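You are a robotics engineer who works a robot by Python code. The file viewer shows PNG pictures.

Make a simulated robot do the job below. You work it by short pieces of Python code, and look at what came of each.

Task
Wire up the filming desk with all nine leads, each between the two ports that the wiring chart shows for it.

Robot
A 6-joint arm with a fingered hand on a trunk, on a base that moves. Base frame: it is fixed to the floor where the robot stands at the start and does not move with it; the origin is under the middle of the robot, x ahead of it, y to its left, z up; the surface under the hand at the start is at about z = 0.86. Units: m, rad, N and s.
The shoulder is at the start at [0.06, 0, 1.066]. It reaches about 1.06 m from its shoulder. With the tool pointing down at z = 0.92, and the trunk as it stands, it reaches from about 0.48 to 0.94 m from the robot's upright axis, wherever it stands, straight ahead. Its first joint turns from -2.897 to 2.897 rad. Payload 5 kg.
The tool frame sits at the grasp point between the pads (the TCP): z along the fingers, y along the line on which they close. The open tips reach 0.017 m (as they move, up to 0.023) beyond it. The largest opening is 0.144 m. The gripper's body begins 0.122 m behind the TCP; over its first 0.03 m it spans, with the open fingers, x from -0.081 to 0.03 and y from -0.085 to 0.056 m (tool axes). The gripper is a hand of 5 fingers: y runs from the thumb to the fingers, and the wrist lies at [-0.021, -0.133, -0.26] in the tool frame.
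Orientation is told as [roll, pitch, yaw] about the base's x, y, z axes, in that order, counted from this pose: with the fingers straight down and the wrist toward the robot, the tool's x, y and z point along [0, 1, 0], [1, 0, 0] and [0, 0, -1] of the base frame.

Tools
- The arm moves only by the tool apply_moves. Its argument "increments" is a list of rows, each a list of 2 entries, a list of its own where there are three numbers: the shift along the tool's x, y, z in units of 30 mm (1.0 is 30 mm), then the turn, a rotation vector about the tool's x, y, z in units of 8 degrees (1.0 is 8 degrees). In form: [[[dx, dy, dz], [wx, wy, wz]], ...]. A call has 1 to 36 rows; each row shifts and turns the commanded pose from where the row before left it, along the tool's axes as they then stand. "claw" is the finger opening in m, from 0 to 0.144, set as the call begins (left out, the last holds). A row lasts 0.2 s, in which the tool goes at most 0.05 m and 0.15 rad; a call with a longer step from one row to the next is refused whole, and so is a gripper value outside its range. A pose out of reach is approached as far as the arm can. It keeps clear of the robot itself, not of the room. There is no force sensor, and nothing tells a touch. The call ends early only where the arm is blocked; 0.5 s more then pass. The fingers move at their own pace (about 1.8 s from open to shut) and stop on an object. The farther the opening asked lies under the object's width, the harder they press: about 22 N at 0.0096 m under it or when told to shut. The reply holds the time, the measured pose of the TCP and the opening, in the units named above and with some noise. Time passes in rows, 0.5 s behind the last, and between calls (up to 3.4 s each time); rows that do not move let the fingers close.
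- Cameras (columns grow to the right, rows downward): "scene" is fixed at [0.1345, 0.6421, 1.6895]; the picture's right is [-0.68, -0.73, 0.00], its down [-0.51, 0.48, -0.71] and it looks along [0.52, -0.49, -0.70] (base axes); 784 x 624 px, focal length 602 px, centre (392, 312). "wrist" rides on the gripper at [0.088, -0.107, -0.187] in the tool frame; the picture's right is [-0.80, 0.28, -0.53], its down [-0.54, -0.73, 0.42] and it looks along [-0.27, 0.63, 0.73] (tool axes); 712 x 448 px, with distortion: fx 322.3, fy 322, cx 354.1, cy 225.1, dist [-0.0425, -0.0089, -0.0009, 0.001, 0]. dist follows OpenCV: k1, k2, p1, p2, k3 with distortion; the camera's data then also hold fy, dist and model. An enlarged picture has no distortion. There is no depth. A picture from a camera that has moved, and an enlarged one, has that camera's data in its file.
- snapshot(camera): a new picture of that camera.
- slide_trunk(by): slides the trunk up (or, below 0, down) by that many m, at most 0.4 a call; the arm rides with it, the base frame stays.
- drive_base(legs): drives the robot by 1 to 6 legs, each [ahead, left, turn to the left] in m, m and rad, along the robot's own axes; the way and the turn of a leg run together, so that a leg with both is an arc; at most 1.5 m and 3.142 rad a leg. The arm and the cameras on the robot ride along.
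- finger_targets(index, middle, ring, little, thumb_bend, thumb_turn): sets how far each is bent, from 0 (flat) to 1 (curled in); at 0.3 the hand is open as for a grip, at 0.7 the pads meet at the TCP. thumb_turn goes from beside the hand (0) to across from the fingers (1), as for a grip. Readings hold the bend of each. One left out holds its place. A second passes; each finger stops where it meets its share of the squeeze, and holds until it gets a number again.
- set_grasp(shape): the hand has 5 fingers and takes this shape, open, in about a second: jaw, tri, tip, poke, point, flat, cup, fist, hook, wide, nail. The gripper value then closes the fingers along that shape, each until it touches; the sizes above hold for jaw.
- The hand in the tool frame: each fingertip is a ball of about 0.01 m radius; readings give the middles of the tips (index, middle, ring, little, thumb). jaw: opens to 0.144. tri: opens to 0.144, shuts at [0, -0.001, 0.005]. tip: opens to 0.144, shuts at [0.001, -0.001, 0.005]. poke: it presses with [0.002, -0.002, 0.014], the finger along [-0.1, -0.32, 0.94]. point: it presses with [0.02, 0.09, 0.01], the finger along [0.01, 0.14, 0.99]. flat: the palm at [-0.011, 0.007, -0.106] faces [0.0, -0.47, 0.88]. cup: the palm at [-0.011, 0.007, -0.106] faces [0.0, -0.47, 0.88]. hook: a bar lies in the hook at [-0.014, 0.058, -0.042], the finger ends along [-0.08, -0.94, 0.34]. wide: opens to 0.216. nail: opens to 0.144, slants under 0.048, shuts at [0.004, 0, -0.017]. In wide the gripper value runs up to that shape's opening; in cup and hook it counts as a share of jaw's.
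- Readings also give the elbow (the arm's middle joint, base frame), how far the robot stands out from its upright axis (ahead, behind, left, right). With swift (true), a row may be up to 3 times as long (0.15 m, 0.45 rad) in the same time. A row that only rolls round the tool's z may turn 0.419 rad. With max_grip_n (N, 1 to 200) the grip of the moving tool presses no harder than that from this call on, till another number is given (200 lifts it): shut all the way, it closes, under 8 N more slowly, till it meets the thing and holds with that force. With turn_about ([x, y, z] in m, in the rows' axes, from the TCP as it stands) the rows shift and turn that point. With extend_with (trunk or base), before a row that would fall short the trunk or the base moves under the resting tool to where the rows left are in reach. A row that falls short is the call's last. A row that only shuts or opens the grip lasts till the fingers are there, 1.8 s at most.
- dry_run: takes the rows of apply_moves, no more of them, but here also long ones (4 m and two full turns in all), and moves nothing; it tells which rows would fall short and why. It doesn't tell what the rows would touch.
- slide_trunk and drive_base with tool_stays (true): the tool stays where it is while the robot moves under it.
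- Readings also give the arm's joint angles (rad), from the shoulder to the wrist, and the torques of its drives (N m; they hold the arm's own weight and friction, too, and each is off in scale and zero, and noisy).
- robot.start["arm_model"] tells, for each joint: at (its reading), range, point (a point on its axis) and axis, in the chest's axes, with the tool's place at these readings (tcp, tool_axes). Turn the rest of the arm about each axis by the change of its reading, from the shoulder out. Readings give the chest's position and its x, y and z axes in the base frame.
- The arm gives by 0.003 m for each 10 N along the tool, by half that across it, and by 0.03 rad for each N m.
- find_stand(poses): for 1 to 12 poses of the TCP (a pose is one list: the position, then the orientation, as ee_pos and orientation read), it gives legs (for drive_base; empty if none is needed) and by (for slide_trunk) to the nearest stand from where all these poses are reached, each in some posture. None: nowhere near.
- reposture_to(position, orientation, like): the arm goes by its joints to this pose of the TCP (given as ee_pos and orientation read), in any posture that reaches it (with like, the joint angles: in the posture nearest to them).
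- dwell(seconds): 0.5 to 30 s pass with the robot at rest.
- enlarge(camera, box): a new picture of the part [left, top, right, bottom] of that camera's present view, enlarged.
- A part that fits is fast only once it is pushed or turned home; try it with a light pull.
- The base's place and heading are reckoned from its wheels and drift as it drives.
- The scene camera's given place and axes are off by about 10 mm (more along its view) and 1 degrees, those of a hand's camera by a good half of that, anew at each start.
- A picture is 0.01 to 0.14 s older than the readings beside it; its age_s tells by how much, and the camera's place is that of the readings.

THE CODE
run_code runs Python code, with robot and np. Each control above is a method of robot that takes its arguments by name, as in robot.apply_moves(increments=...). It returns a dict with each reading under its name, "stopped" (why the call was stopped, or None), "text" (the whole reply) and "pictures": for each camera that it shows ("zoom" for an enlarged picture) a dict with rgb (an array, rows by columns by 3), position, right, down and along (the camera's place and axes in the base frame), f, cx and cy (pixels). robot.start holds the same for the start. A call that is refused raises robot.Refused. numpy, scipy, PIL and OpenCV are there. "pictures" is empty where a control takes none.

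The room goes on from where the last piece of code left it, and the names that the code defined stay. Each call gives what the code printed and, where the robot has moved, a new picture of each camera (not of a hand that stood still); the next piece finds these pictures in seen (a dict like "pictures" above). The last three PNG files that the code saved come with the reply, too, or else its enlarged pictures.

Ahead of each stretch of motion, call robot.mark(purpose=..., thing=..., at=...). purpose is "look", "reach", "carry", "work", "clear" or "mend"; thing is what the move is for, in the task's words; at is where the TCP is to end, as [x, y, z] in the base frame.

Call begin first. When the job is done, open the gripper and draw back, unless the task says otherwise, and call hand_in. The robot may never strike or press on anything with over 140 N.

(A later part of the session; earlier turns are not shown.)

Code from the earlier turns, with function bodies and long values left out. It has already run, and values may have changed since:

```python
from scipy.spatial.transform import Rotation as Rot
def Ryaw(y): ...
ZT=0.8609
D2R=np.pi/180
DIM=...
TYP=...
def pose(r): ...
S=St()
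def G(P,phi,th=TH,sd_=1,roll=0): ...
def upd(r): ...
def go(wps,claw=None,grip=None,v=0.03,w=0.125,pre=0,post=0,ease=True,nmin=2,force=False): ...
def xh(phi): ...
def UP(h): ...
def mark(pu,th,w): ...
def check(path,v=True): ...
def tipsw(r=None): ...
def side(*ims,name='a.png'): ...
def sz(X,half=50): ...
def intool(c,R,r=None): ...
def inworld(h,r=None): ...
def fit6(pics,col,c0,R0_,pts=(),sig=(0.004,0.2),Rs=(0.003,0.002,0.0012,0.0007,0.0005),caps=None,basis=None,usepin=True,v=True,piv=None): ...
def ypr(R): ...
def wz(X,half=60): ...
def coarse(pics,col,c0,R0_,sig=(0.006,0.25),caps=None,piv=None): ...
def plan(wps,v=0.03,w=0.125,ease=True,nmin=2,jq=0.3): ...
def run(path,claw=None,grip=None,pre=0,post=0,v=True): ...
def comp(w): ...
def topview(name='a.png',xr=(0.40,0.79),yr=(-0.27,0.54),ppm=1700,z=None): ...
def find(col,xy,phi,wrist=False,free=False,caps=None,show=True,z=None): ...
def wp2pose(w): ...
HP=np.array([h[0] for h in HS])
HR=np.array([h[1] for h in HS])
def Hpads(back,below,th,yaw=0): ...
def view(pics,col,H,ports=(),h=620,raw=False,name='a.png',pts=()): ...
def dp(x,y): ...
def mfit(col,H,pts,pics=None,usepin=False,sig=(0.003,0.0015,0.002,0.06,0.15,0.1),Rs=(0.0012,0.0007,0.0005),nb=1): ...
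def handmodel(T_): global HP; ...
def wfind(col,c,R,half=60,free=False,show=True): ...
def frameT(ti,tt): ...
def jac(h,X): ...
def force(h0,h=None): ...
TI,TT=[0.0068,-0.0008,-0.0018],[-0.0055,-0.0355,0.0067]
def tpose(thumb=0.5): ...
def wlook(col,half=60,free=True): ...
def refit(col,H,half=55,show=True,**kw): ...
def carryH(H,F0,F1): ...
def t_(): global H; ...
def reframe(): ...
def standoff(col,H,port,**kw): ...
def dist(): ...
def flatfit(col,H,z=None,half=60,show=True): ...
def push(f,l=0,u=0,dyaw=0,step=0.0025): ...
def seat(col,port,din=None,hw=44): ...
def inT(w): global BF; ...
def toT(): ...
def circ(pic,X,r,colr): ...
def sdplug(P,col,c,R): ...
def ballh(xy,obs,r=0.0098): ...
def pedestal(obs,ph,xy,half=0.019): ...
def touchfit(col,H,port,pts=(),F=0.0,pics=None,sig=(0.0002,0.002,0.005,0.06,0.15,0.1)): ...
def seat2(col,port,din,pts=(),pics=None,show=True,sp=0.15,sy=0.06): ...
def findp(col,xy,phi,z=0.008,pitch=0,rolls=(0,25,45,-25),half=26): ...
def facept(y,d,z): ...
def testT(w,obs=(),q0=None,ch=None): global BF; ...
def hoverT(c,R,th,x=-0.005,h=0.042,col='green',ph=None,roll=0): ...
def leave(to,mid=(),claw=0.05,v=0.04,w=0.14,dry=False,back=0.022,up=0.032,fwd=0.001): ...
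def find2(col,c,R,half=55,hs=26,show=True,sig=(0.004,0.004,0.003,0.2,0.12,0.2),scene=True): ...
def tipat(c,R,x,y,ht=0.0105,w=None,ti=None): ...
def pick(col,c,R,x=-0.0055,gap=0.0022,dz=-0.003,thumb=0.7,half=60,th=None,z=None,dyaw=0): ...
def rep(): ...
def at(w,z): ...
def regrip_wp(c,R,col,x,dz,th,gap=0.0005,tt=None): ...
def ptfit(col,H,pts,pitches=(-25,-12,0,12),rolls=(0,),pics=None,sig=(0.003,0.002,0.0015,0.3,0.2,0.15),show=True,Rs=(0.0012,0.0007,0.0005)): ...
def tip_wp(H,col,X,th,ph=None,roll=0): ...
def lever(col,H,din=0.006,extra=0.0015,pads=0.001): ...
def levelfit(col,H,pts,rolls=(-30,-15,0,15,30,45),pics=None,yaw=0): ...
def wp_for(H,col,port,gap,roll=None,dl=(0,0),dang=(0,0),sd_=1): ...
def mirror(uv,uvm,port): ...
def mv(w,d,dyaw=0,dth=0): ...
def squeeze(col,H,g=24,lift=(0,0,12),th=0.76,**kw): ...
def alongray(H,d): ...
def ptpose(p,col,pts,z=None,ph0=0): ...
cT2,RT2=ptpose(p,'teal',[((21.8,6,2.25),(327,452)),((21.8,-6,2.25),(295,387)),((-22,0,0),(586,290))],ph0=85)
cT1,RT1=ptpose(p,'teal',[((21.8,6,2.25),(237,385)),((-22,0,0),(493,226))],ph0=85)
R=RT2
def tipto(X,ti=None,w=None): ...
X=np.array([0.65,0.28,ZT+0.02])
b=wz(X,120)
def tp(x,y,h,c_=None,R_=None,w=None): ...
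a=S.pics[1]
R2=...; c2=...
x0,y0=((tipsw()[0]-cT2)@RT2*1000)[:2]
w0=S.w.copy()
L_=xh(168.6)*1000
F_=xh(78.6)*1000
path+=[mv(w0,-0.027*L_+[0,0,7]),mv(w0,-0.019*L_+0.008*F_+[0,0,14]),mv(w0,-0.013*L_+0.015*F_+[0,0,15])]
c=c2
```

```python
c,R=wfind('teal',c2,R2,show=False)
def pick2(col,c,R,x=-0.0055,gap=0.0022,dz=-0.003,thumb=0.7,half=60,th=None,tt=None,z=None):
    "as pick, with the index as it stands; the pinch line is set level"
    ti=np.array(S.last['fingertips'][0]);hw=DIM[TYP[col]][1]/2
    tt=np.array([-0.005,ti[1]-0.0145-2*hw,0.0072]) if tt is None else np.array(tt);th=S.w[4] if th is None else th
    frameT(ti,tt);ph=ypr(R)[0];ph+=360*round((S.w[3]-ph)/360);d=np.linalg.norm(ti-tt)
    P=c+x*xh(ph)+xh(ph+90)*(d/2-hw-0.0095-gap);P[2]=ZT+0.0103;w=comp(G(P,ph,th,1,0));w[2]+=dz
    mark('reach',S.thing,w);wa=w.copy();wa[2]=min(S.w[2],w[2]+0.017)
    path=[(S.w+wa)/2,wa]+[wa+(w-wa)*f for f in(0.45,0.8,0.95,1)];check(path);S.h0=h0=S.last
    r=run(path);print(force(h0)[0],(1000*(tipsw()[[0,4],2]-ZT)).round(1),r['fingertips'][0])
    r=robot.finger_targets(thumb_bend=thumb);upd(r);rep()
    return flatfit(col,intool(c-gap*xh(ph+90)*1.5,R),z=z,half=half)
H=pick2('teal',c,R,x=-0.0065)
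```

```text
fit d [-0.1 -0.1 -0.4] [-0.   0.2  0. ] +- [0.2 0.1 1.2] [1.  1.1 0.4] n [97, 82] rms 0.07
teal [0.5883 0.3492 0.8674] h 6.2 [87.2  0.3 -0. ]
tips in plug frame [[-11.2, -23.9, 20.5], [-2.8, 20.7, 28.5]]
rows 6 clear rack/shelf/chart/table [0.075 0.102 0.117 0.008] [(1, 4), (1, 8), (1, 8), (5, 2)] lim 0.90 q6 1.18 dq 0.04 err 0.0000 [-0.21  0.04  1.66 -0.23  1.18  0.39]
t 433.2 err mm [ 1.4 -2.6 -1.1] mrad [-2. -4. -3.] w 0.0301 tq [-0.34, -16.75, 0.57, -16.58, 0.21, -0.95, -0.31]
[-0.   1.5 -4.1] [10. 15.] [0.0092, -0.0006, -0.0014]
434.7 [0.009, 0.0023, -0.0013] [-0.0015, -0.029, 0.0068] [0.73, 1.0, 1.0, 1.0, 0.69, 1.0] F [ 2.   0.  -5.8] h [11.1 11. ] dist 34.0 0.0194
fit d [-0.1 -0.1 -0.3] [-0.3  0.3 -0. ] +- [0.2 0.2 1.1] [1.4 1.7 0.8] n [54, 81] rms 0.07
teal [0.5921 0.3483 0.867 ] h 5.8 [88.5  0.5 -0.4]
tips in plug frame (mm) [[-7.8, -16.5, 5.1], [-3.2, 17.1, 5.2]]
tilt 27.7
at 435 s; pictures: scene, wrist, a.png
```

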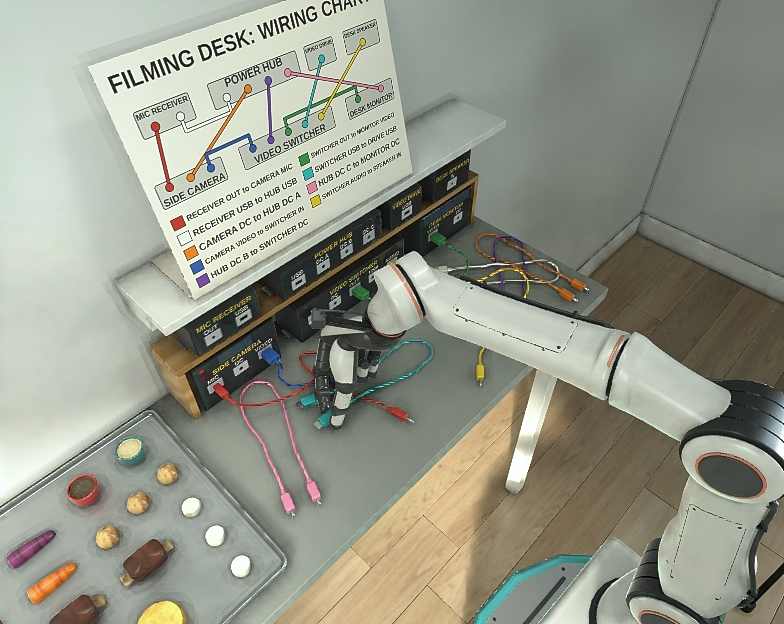

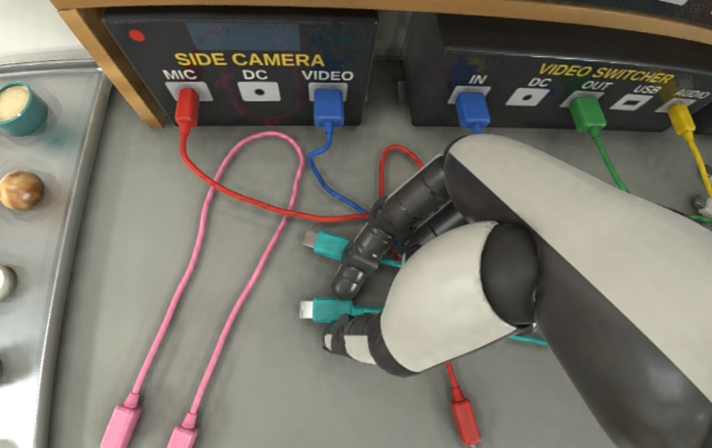

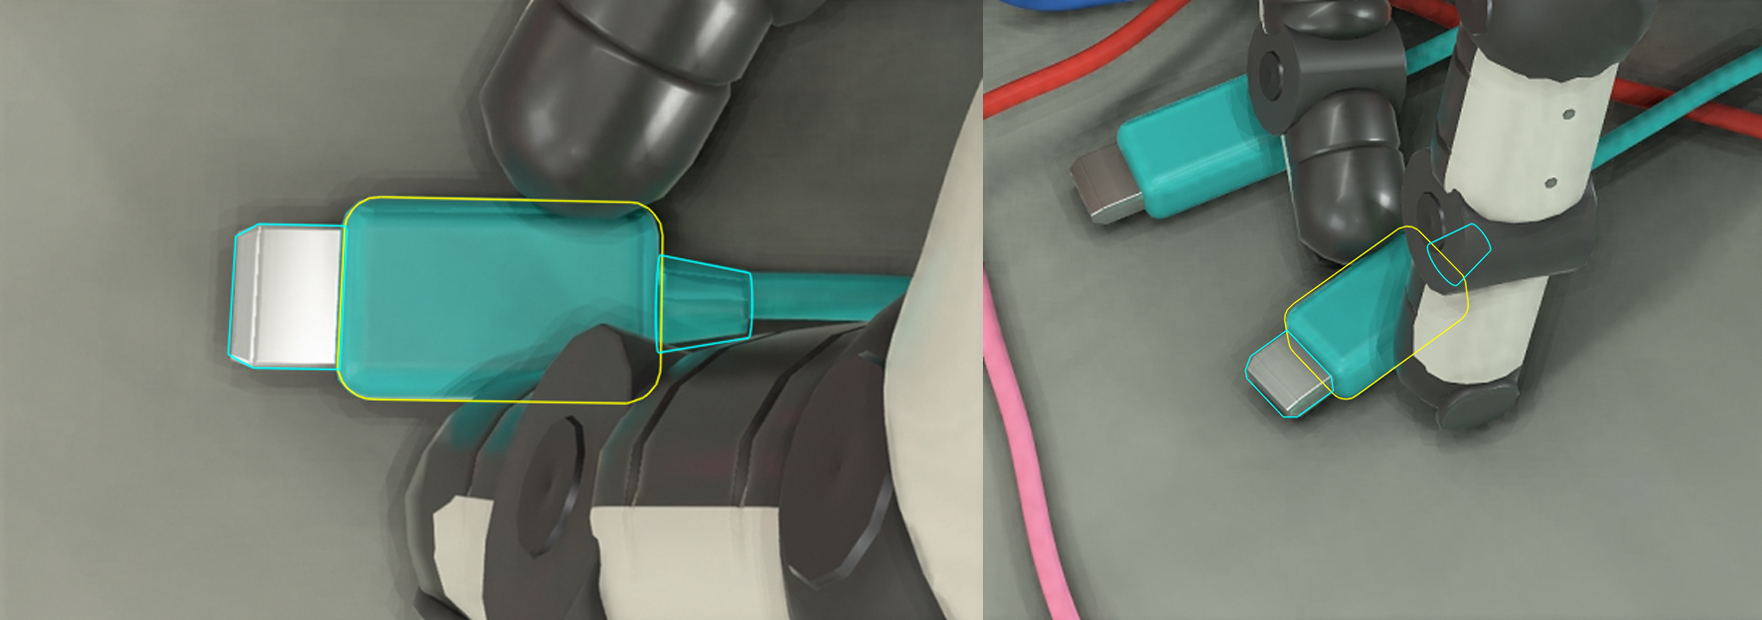

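```python
a=sz(cT1,26);b=wz(cT1+0.01*xh(80),50)
cT1n,RT1n=coarse([a],'teal',np.array([0.628,0.342,ZT+0.006]),Ryaw(80*D2R),sig=(0.004,0.004,0.0002,0.01,0.01,0.1))
cT1n,RT1n=fit6([a,b],'teal',cT1n,RT1n,sig=(0.003,0.003,0.0002,0.01,0.01,0.1),Rs=(0.0015,0.001,0.0007,0.0005));print(cT1n,ypr(RT1n))
view([b,a],'teal',intool(cT1n,RT1n));reframe()
for th in(42,45,48):
    check([G(np.r_[cT1n[:2],ZT+0.018],82,th,1,0)]*3)
print(HP.round(3),HR)
```

```text
fit d [-0.2 -0.3 -0.1] [-0.1  0.1 -1.3] +- [0.1 0.1 0.2] [0.6 0.5 0.5] n [101, 70, 94, 80] rms 0.14
[0.6385 0.3475 0.8671] [73.   0.1 -0.1]
rows 3 clear rack/shelf/chart/table [ 0.028  0.075  0.083 -0.   ] [(0, 4), (0, 18), (0, 18), (0, 11)] lim 0.94 q6 1.09 dq 0.43 err 0.0000 [-0.06  0.14  1.62  0.21  1.09  0.13]
rows 3 clear rack/shelf/chart/table [ 0.028  0.078  0.085 -0.004] [(0, 4), (0, 18), (0, 18), (0, 11)] lim 0.92 q6 1.08 dq 0.52 err 0.0000 [-0.04  0.14  1.65  0.29  1.08  0.08]
rows 3 clear rack/shelf/chart/table [ 0.029  0.08   0.087 -0.009] [(0, 4), (0, 18), (0, 18), (0, 13)] lim 0.89 q6 1.07 dq 0.60 err 0.0000 [-0.02  0.14  1.68  0.37  1.07  0.03]
[[ 0.009  0.002 -0.001]
 [-0.002 -0.029  0.007]
 [ 0.009  0.017 -0.015]
 [ 0.005  0.039 -0.047]
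 [ 0.01   0.038 -0.1  ]
 [-0.002 -0.047 -0.02 ]
 [ 0.002 -0.05  -0.07 ]
 [ 0.005 -0.045 -0.11 ]
 [ 0.    -0.05  -0.16 ]
 [-0.015  0.045 -0.043]
 [-0.014  0.003 -0.045]
 [-0.037  0.043 -0.053]
 [-0.036  0.002 -0.053]
 [-0.058  0.03  -0.065]
 [-0.055 -0.003 -0.063]
 [-0.064  0.03  -0.095]
 [-0.03   0.042 -0.09 ]
 [-0.06  -0.03  -0.15 ]
 [ 0.091 -0.118 -0.206]
 [-0.021 -0.085 -0.197]] [0.01   0.0105 0.008  0.015  0.017  0.018  0.02   0.028  0.033  0.014  0.014  0.0135 0.0135 0.0135 0.0135 0.018  0.017  0.025  0.018  0.04  ]
at 435 s; pictures: a.png
```

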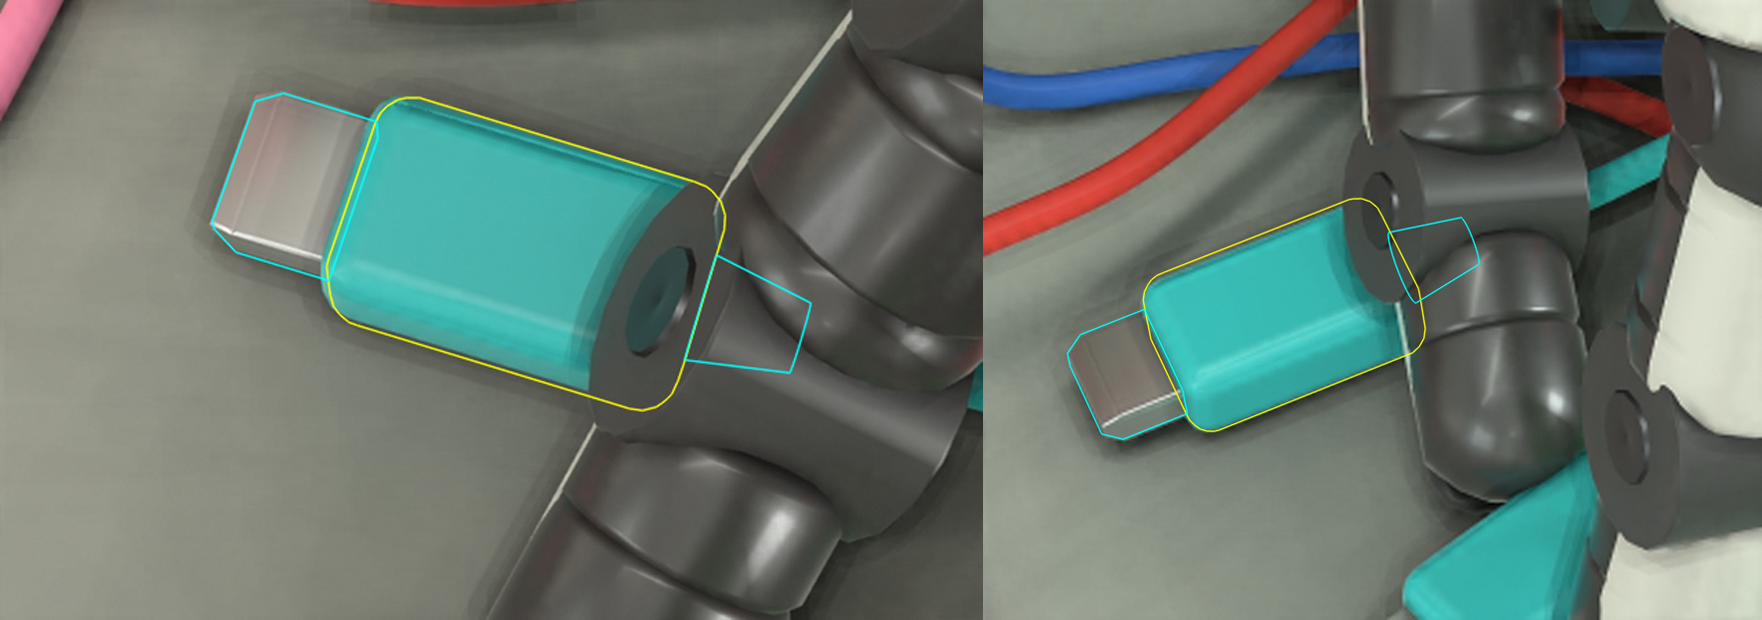

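```python
def hopto(H,cp,yaw,th,h=0.018,dx=0.0,roll=0):
    "way point with the pinch over cp (dx ahead), the held plug heading yaw"
    w=G(np.r_[(cp+dx*xh(yaw))[:2],ZT+h],yaw,th,1,roll)
    for _ in range(3):
        a=wp2pose(w)[1]@H[1][:,1];d=(yaw+90-np.arctan2(a[1],a[0])/D2R+180)%360-180;w[3]+=d
    w[3]+=360*round((S.w[3]-w[3])/360);return w
w=hopto(H,cT1n,74,43,dx=-0.001);print(S.w,w);mark('work',S.thing,w)
wc=w.copy();wc[:2]+=(S.p-pose(S.last)[0])[:2]*0.7
path=plan([mv(at(S.w,0.026),[3,0,0],dth=2),at((S.w*0.35+wc*0.65),0.037),at(wc,0.033)],v=0.02,ease=False)+[at(wc,0.027),at(wc,0.0225),at(wc,0.0195),at(wc,0.018)];check(path)
r=run(path);rep();H1=flatfit('teal',Hpads(0.0055,0.001,43),z=0.018)
```

```text
[ 0.5896  0.3446  0.8712 80.949  26.0069  1.     -0.1282] [ 0.6382  0.3465  0.8792 66.6563 43.      1.      0.    ]
rows 8 clear rack/shelf/chart/table [ 0.053  0.093  0.099 -0.002] [(4, 4), (7, 18), (7, 18), (7, 11)] lim 0.80 q6 0.90 dq 0.12 err 0.0000 [-0.12  0.02  1.77  0.11  0.9   0.56]
t 437.0 err mm [ 3.8 -2.2  3.9] mrad [  4. -17.  -1.] w 0.0119 tq [0.68, -13.36, 0.56, -12.82, -0.94, -0.85, -0.52]
437.0 [0.011, 0.0071, 0.0019] [-0.001, -0.015, 0.0037] [0.71, 1.0, 1.0, 1.0, 0.68, 1.0] F [ 1.1  0.3 -9.9] h [19.2 18.9] dist 25.2 0.0119
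fit d [-0.2 -0.  -0.3] [-0.1  0.2 -2.5] +- [0.5 0.3 1.2] [1.6 1.6 1. ] n [42, 69] rms 0.14
teal [0.6486 0.3454 0.8787] h 17.5 [78.3 -0.1 -0.5]
tips in plug frame (mm) [[-2.7, -13.7, 1.6], [-3.6, 11.5, 1.5]]
tilt 43.3
at 439 s; pictures: scene, wrist, a.png
```

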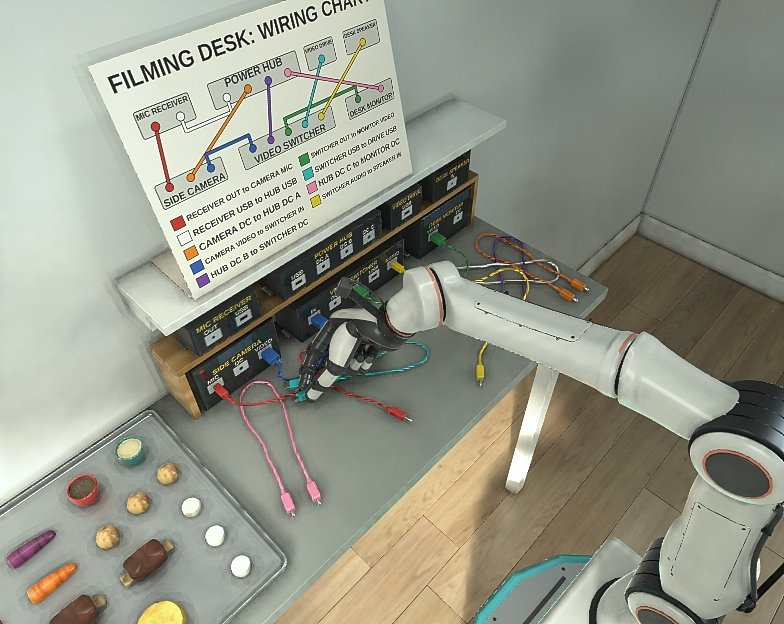

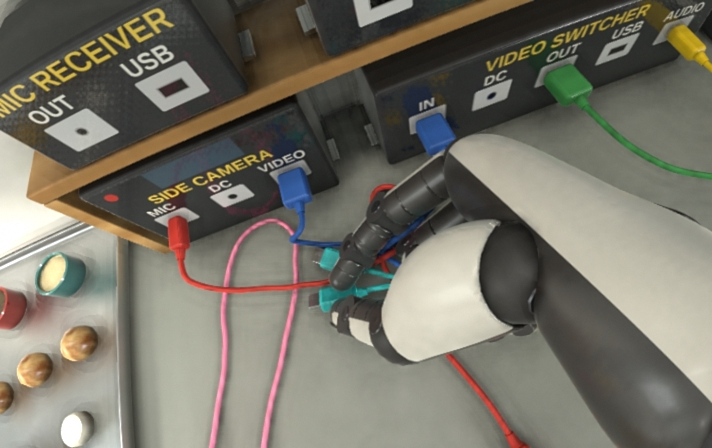

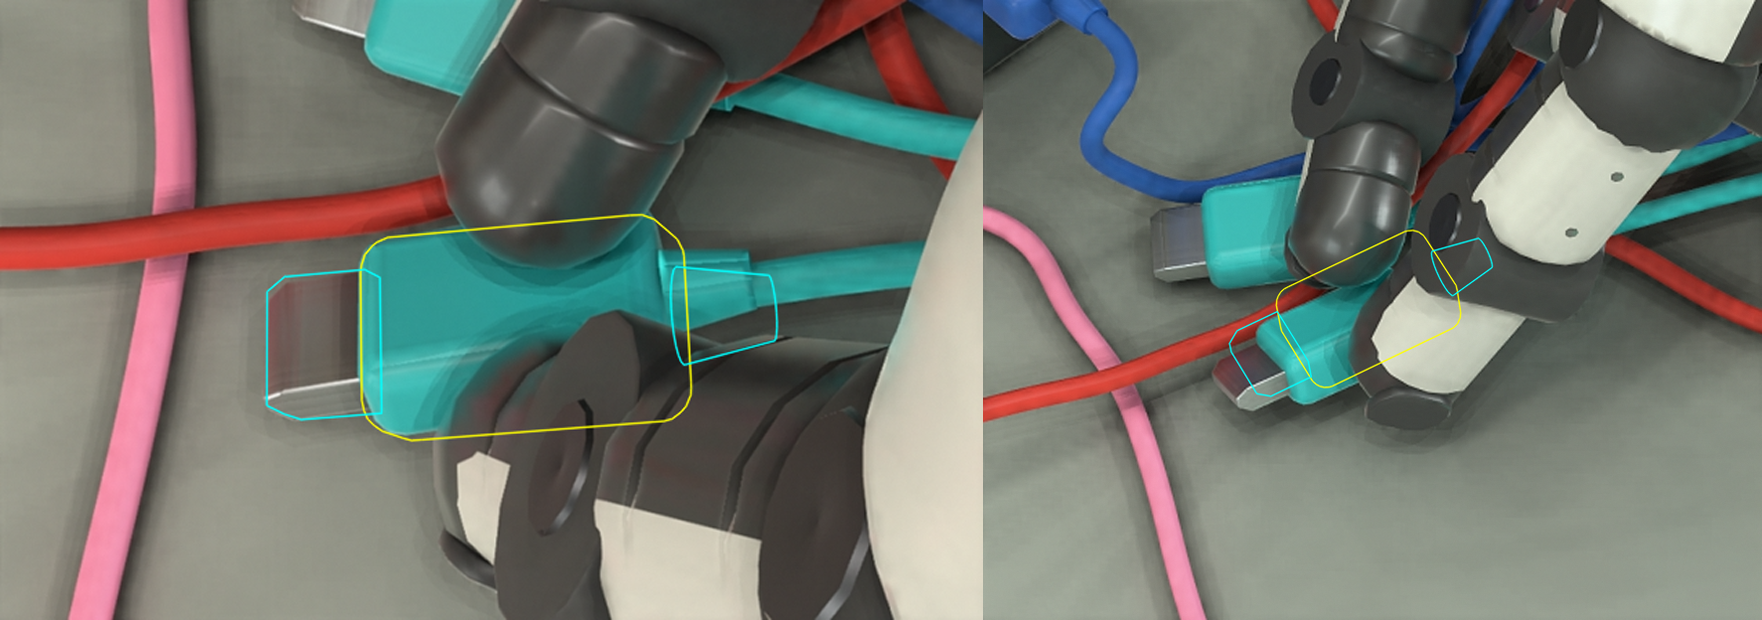

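```python
c,R=inworld(H1);pics=[wz(c,55),sz(c-UP(0.005),24)];view(pics,'teal',H1,raw=True,h=700)
print(((tipsw()-np.array([0,0,ZT]))*1000).round(1))
```

```text
[[661.4 340.   19.2]
 [629.5 274.6  70.7]
 [613.9 259.7  62.2]
 [604.  245.9  57.8]
 [636.5 344.2  18.9]]
at 439 s; pictures: a.png
```

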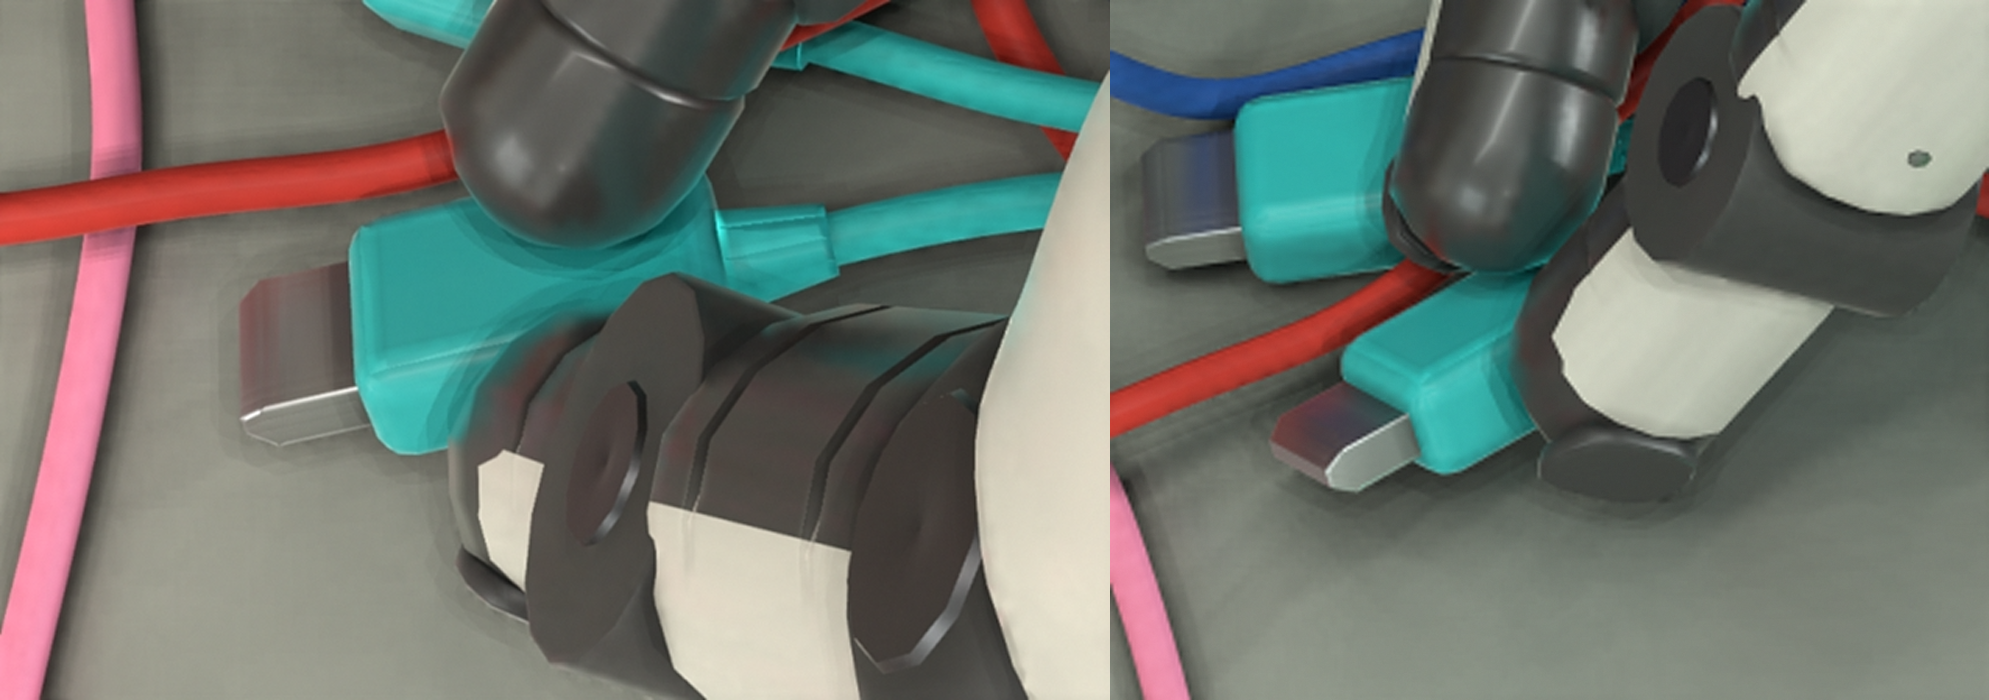

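```python
pts=[((-22,0,0),(830,238)),((21.8,6,2.25),(262,409)),((21.8,-6,2.25),(262,281)),((21.8,6,-2.25),(281,444)),((21.8,6,2.25),(1340,457)),((21.8,6,-2.25),(1357,490))]
c0=np.array([0.647,0.345,ZT+0.012]);R_=Rot.from_euler('ZYX',[80*D2R,0,20*D2R]).as_matrix()
H=mfit('teal',intool(c0,R_),pts,sig=(0.005,0.005,0.005,0.4,0.3,0.2),usepin=True);c,R=inworld(H);print(c,c[2]-ZT);view(pics,'teal',H)
```

```text
fit d [ 1.8 -4.1  4. ] [3.  5.7 3. ] +- [0.1 0.2 0.4] [1.2 0.8 0.6] n [27, 72, 15, 69] rms 0.41
ypr [84.8  4.2 23.2] tilt 47.7 res px [[4.2, -2.0], [-3.5, 5.1], [3.0, -2.9], [0.6, 2.2], [-3.4, -1.8], [-1.9, 1.8]]
tips in plug frame (mm) [[-5.4, -6.9, 7.8], [-3.4, 16.1, -2.3]]
[0.6525 0.3459 0.8756] 0.014378822064928132
at 439 s; pictures: a.png
```

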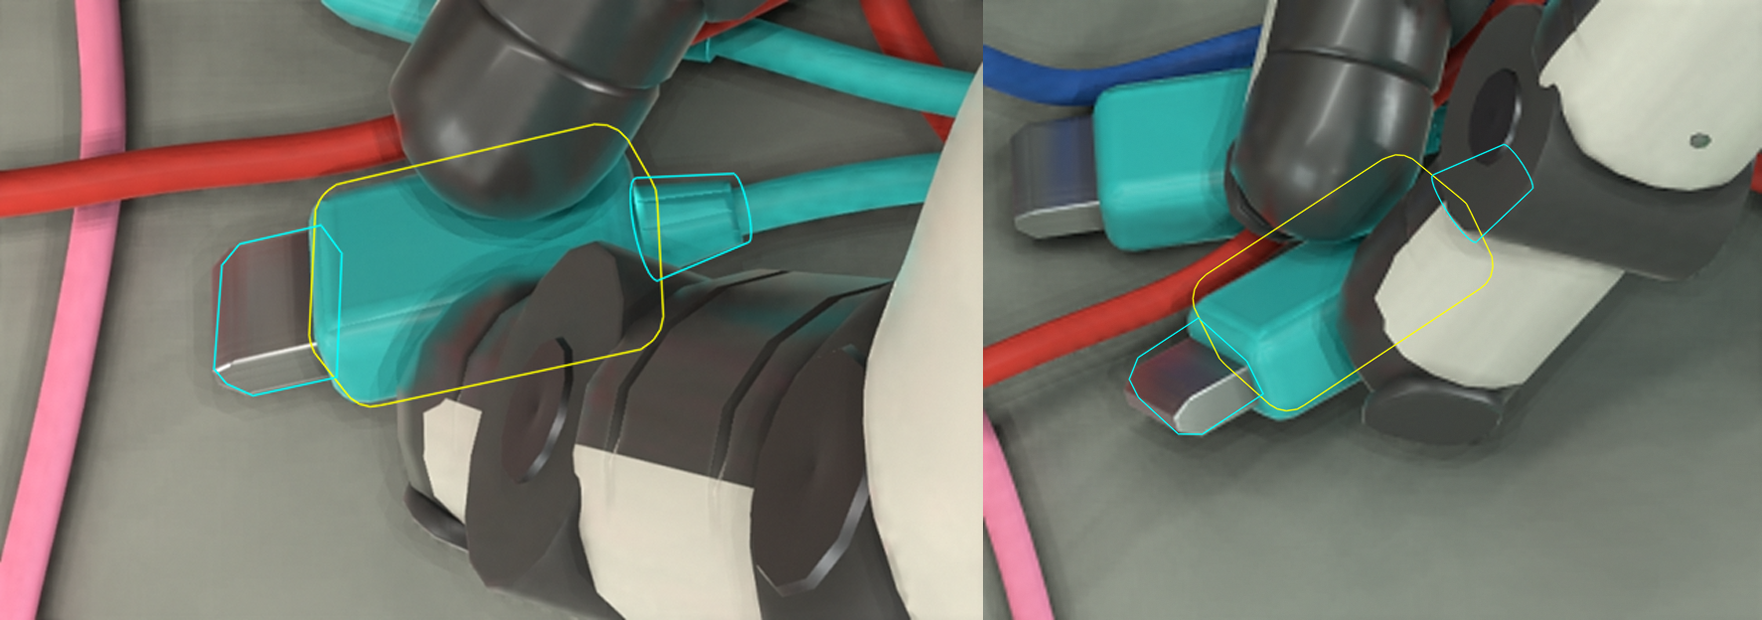

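```python
cR1,RR1=find('red',(0.508,0.258),200,caps=[]);topview('b.png')
```

```text
red [0.5196 0.2597 0.8675] [-165.8   -0.     0.1] d 0.230
at 439 s; pictures: a.png, b.png
```

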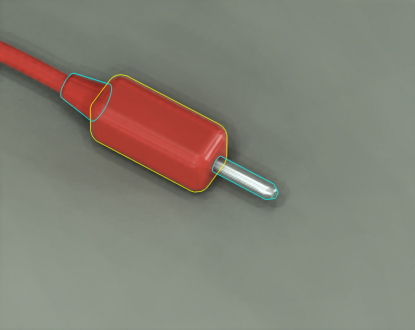

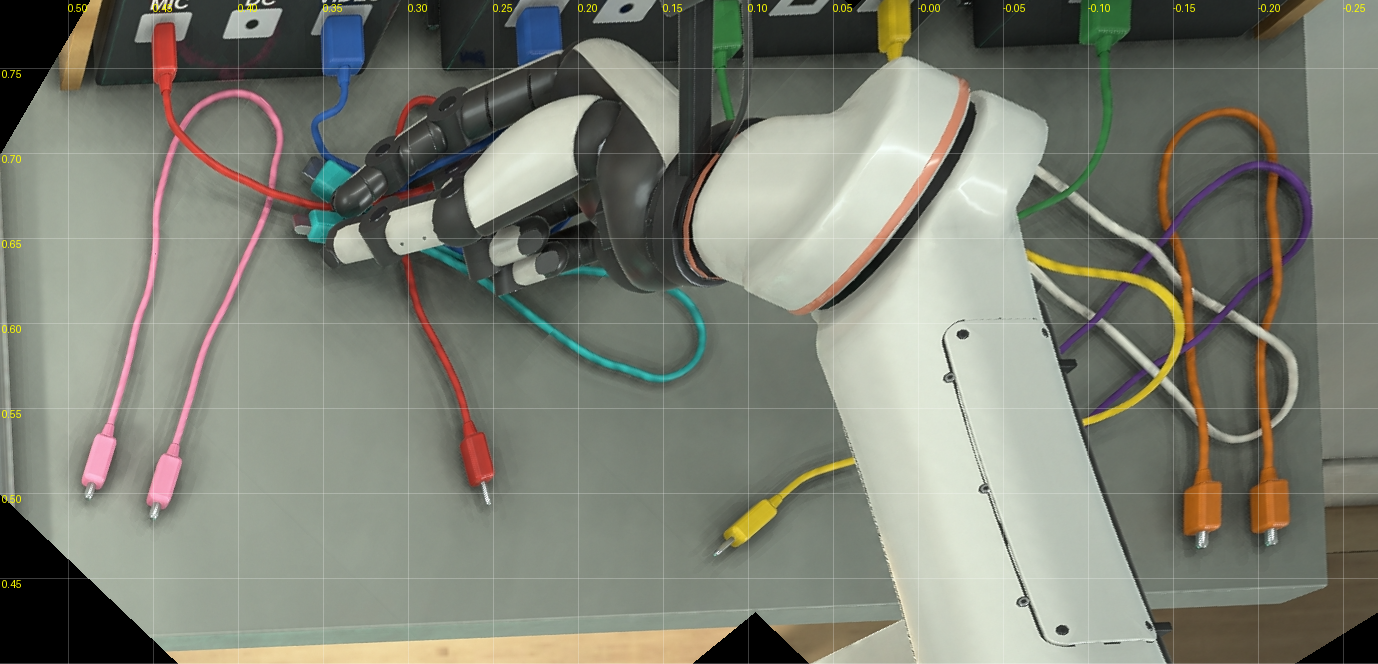

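```python
H=carryH(H,S.last['fingertips'],S.last['fingertips']);reframe()
P=cR1+0.012*xh(14)-0.05*xh(104);w=G(np.r_[P[:2],ZT+0.017],22,30,1,0);mark('mend',S.thing,w);print(S.w,w)
w1=mv(at(S.w,0.036),[-10,0,0],dth=-3);w2=at(S.w*0.35+w*0.65,0.042);w3=at(S.w*0.04+w*0.96,0.032)
r=go([w1,w2,w3,w],v=0.03);rep();c,R=inworld(H);view([wz(c,70),sz(c,44)],'teal',H)
```

```text
[ 0.6452  0.3443  0.8763 80.454  44.5765  1.      0.1648] [ 0.5434  0.2141  0.8782 22.     30.      1.      0.    ]
rows 12 clear rack/shelf/chart/table [0.057 0.097 0.106 0.013] [(0, 4), (0, 18), (0, 18), (0, 11)] lim 0.63 q6 0.95 dq 0.18 err 0.0000 [-0.35 -0.23  1.93 -0.95  1.51  1.83]
t 441.5 err mm [ 0.9 -0.9 -1.5] mrad [-0. -7. -1.] w 0.01 tq [-0.13, -11.26, 0.52, -17.47, -2.19, -0.81, -0.25]
441.5 [0.0113, 0.0108, 0.0034] [-0.0005, -0.0115, 0.0046] [0.71, 1.0, 1.0, 1.0, 0.7, 1.0] F [ 4.7 -8.4 -6.4] h [13.4 14. ] dist 25.3 0.01
at 442 s; pictures: scene, wrist, a.png
```

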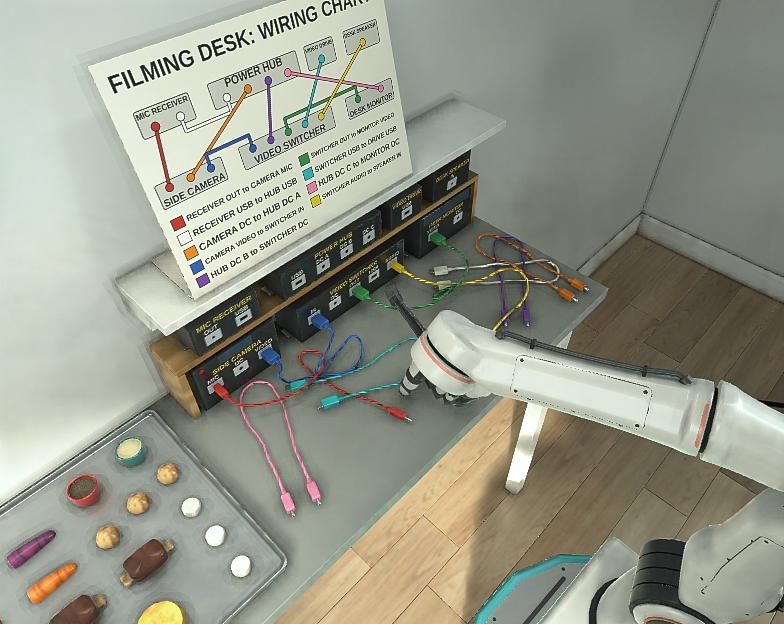

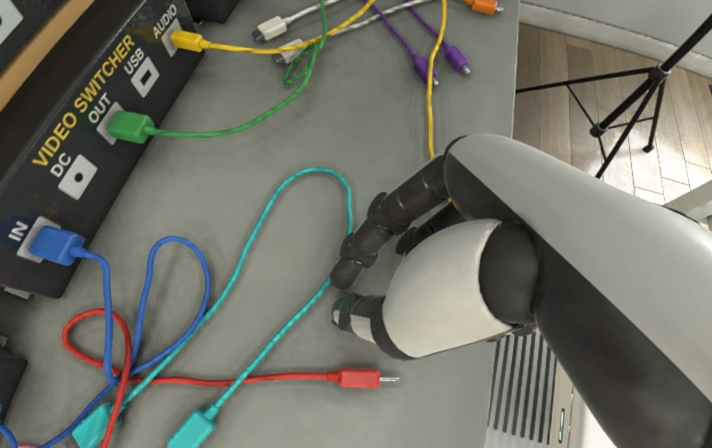

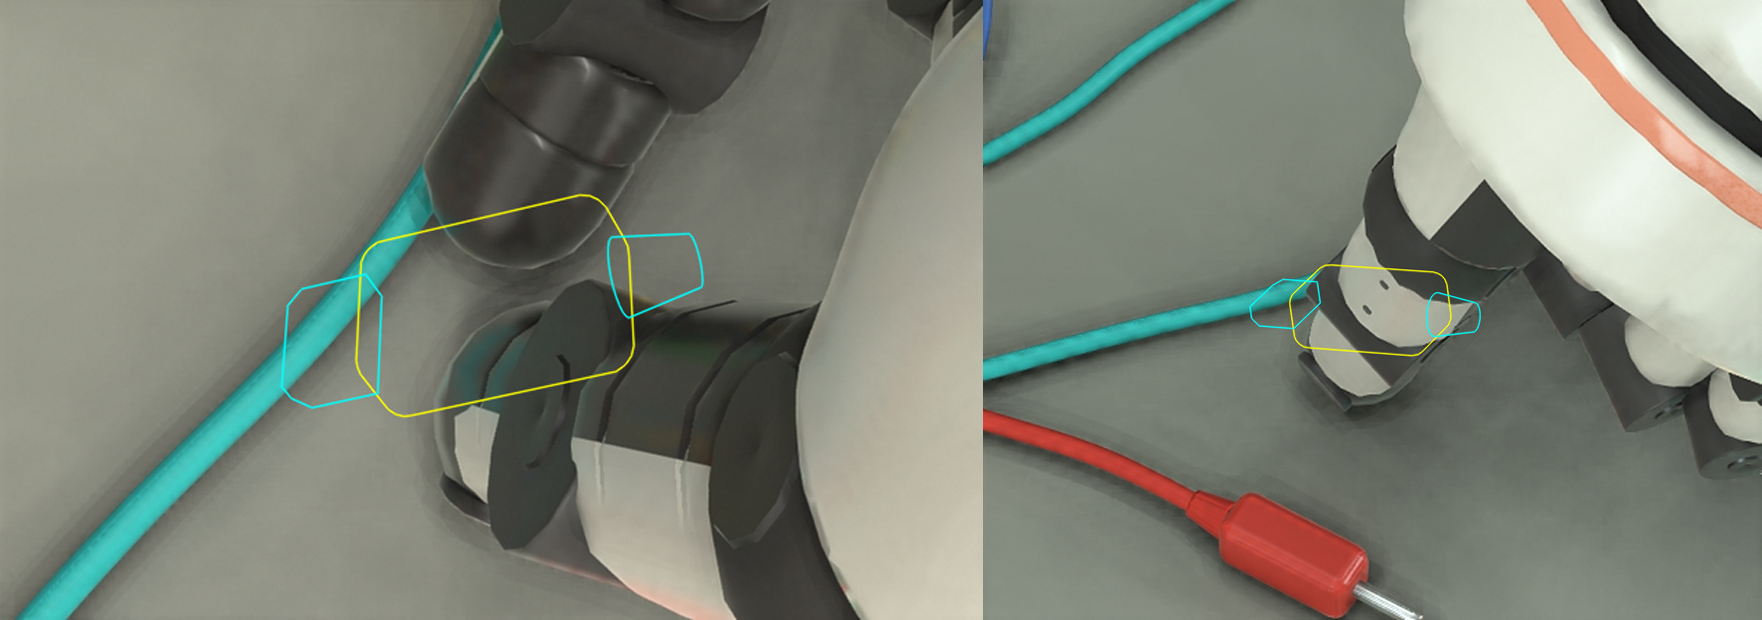

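```python
topview('b.png');cT2,RT2=find('teal',(0.612,0.335),68,caps=[])
```

```text
teal [0.6132 0.3245 0.8672] [68.4 -0.   0. ] d 0.134
at 442 s; pictures: b.png, a.png
```

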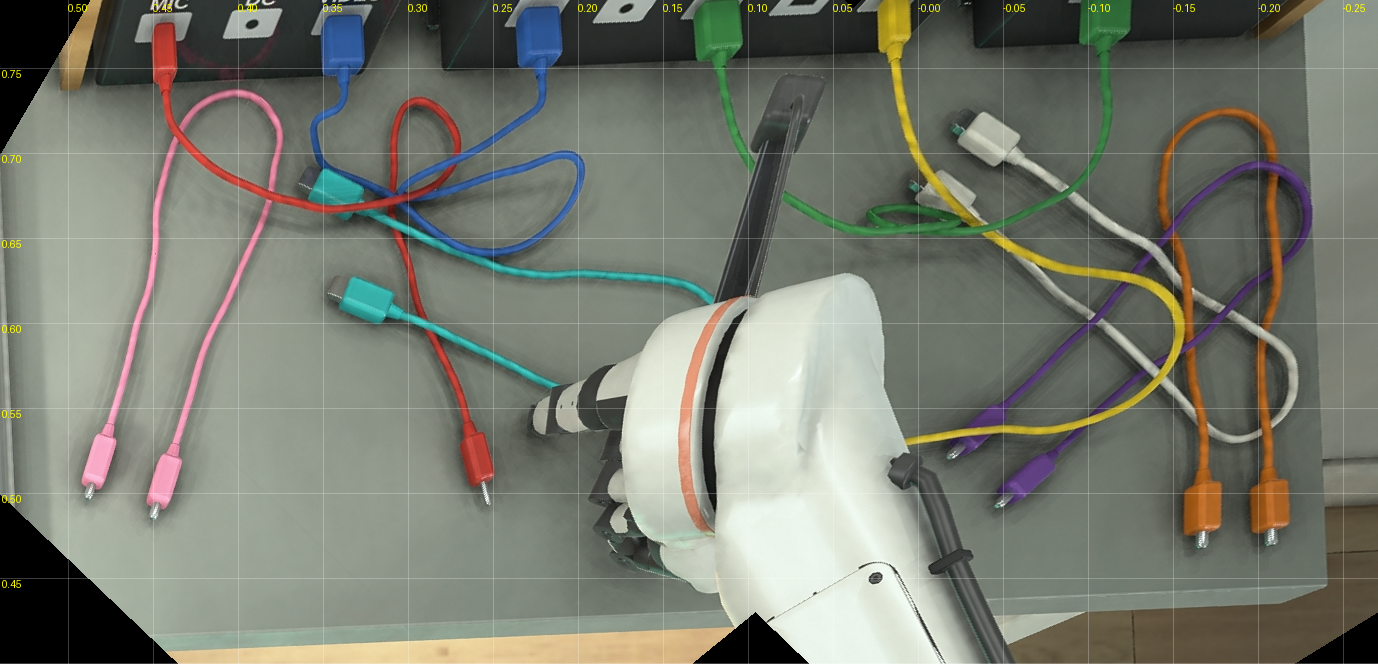

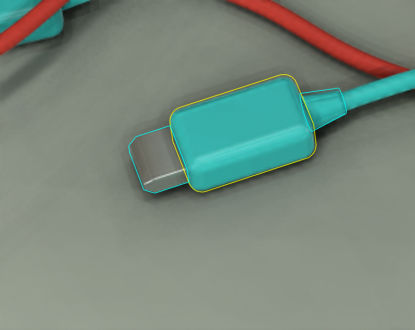

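```python
frameT(TI,TT);handmodel(True)
to=hoverT(cT2,RT2,25,col='teal',h=0.040);mark('mend',S.thing,to)
r=go([at(S.w*0.85+to*0.15,0.045),at(S.w*0.3+to*0.7,0.052),to],v=0.035)
r=tpose(0.53);c,R=wfind('teal',cT2,RT2)
```

```text
rows 10 clear rack/shelf/chart/table [0.061 0.082 0.091 0.031] [(9, 4), (9, 18), (9, 18), (0, 2)] lim 0.67 q6 1.28 dq 0.15 err 0.0000 [-0.2   0.07  1.55 -0.4   1.28  0.63]
t 444.4 err mm [ 3.3 -2.5 -1.9] mrad [-1. -2. -1.] w 0.01 tq [0.24, -20.15, 0.58, -18.03, -0.24, -1.39, -0.17]
t 446.1 [0.0082, -0.0026, -0.0033] [-0.0048, -0.0424, 0.0045]
fit d [-0.  -0.1 -0.5] [0.  0.1 0.1] +- [0.2 0.1 1.2] [1.1 1.1 0.4] n [88, 82] rms 0.06
teal [0.6136 0.324  0.8674] h 6.2 [67.2  0.2  0.1]
tips in plug frame [[-4.4, -25.2, 34.4], [-5.1, 17.3, 36.4]]
at 446 s; pictures: scene, wrist, a.png
```

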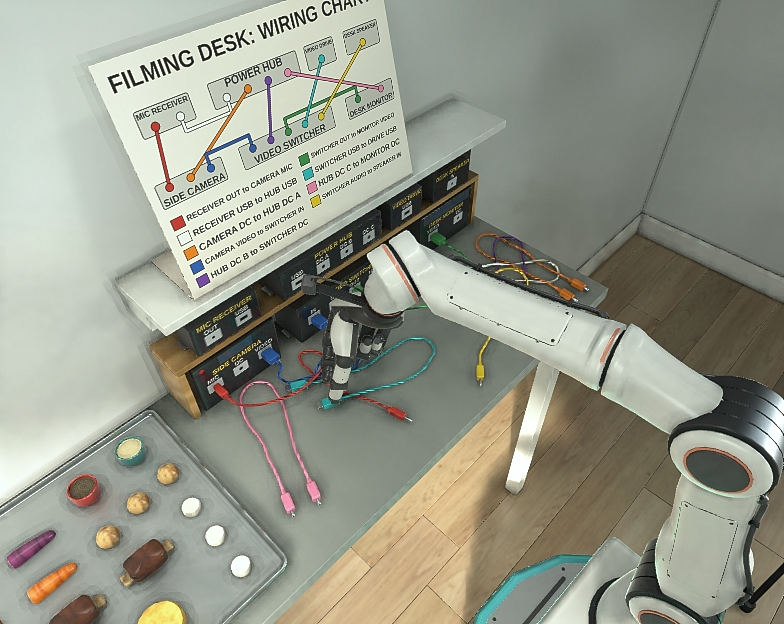

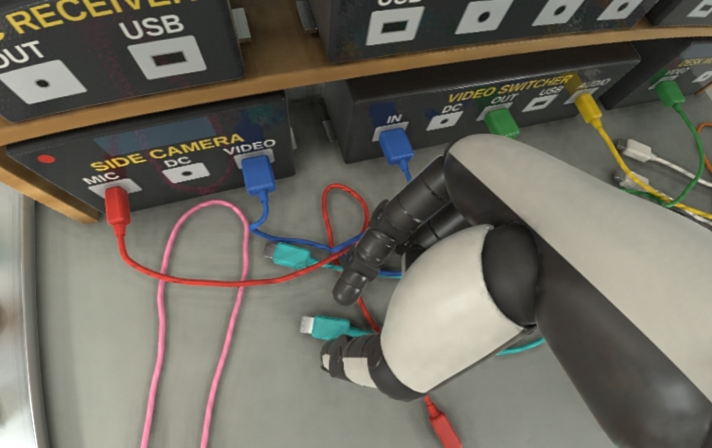

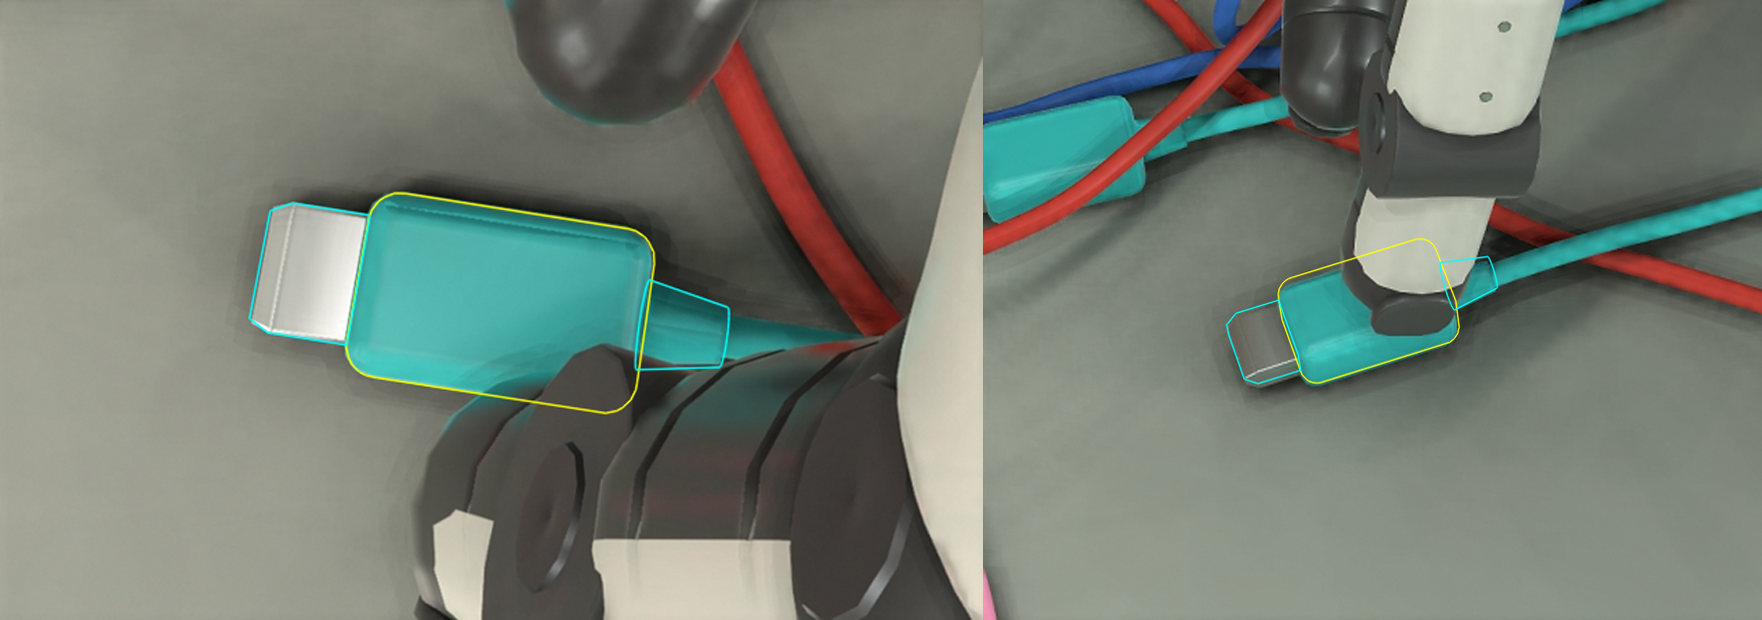

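```python
H=pick('teal',c,R,x=-0.006,dz=-0.004,thumb=0.7)
```

```text
rows 6 clear rack/shelf/chart/table [0.064 0.082 0.089 0.006] [(0, 4), (4, 18), (4, 18), (5, 2)] lim 0.92 q6 1.18 dq 0.03 err 0.0000 [-0.21  0.05  1.65 -0.38  1.18  0.7 ]
t 447.7 err mm [ 3.3 -2.1 -1.9] mrad [-2.  0.  2.] w 0.0267 tq [-0.47, -17.42, 1.1, -17.05, -0.47, -0.82, -0.29]
[-0.6  0.1 -3. ] [ 8.9 11.8] [0.0081, -0.0036, -0.003]
449.0 [0.0077, -0.0027, -0.002] [-0.0045, -0.035, 0.0073] [0.74, 1.0, 1.0, 1.0, 0.68, 1.0] [ 3.3 -1.5 -6.9] [10.4  9. ] dist 35.8
fit d [-0.1  0.  -0.4] [-0.2  0.3 -0.7] +- [0.2 0.1 1.1] [1.3 1.7 0.7] n [65, 81] rms 0.07
teal [0.6157 0.3233 0.8671] h 5.8 [66.7  0.5 -0.3]
tips in plug frame (mm) [[-5.8, -16.3, 4.4], [-6.2, 19.4, 3.3]]
tilt 25.5
at 449 s; pictures: scene, wrist, a.png
```

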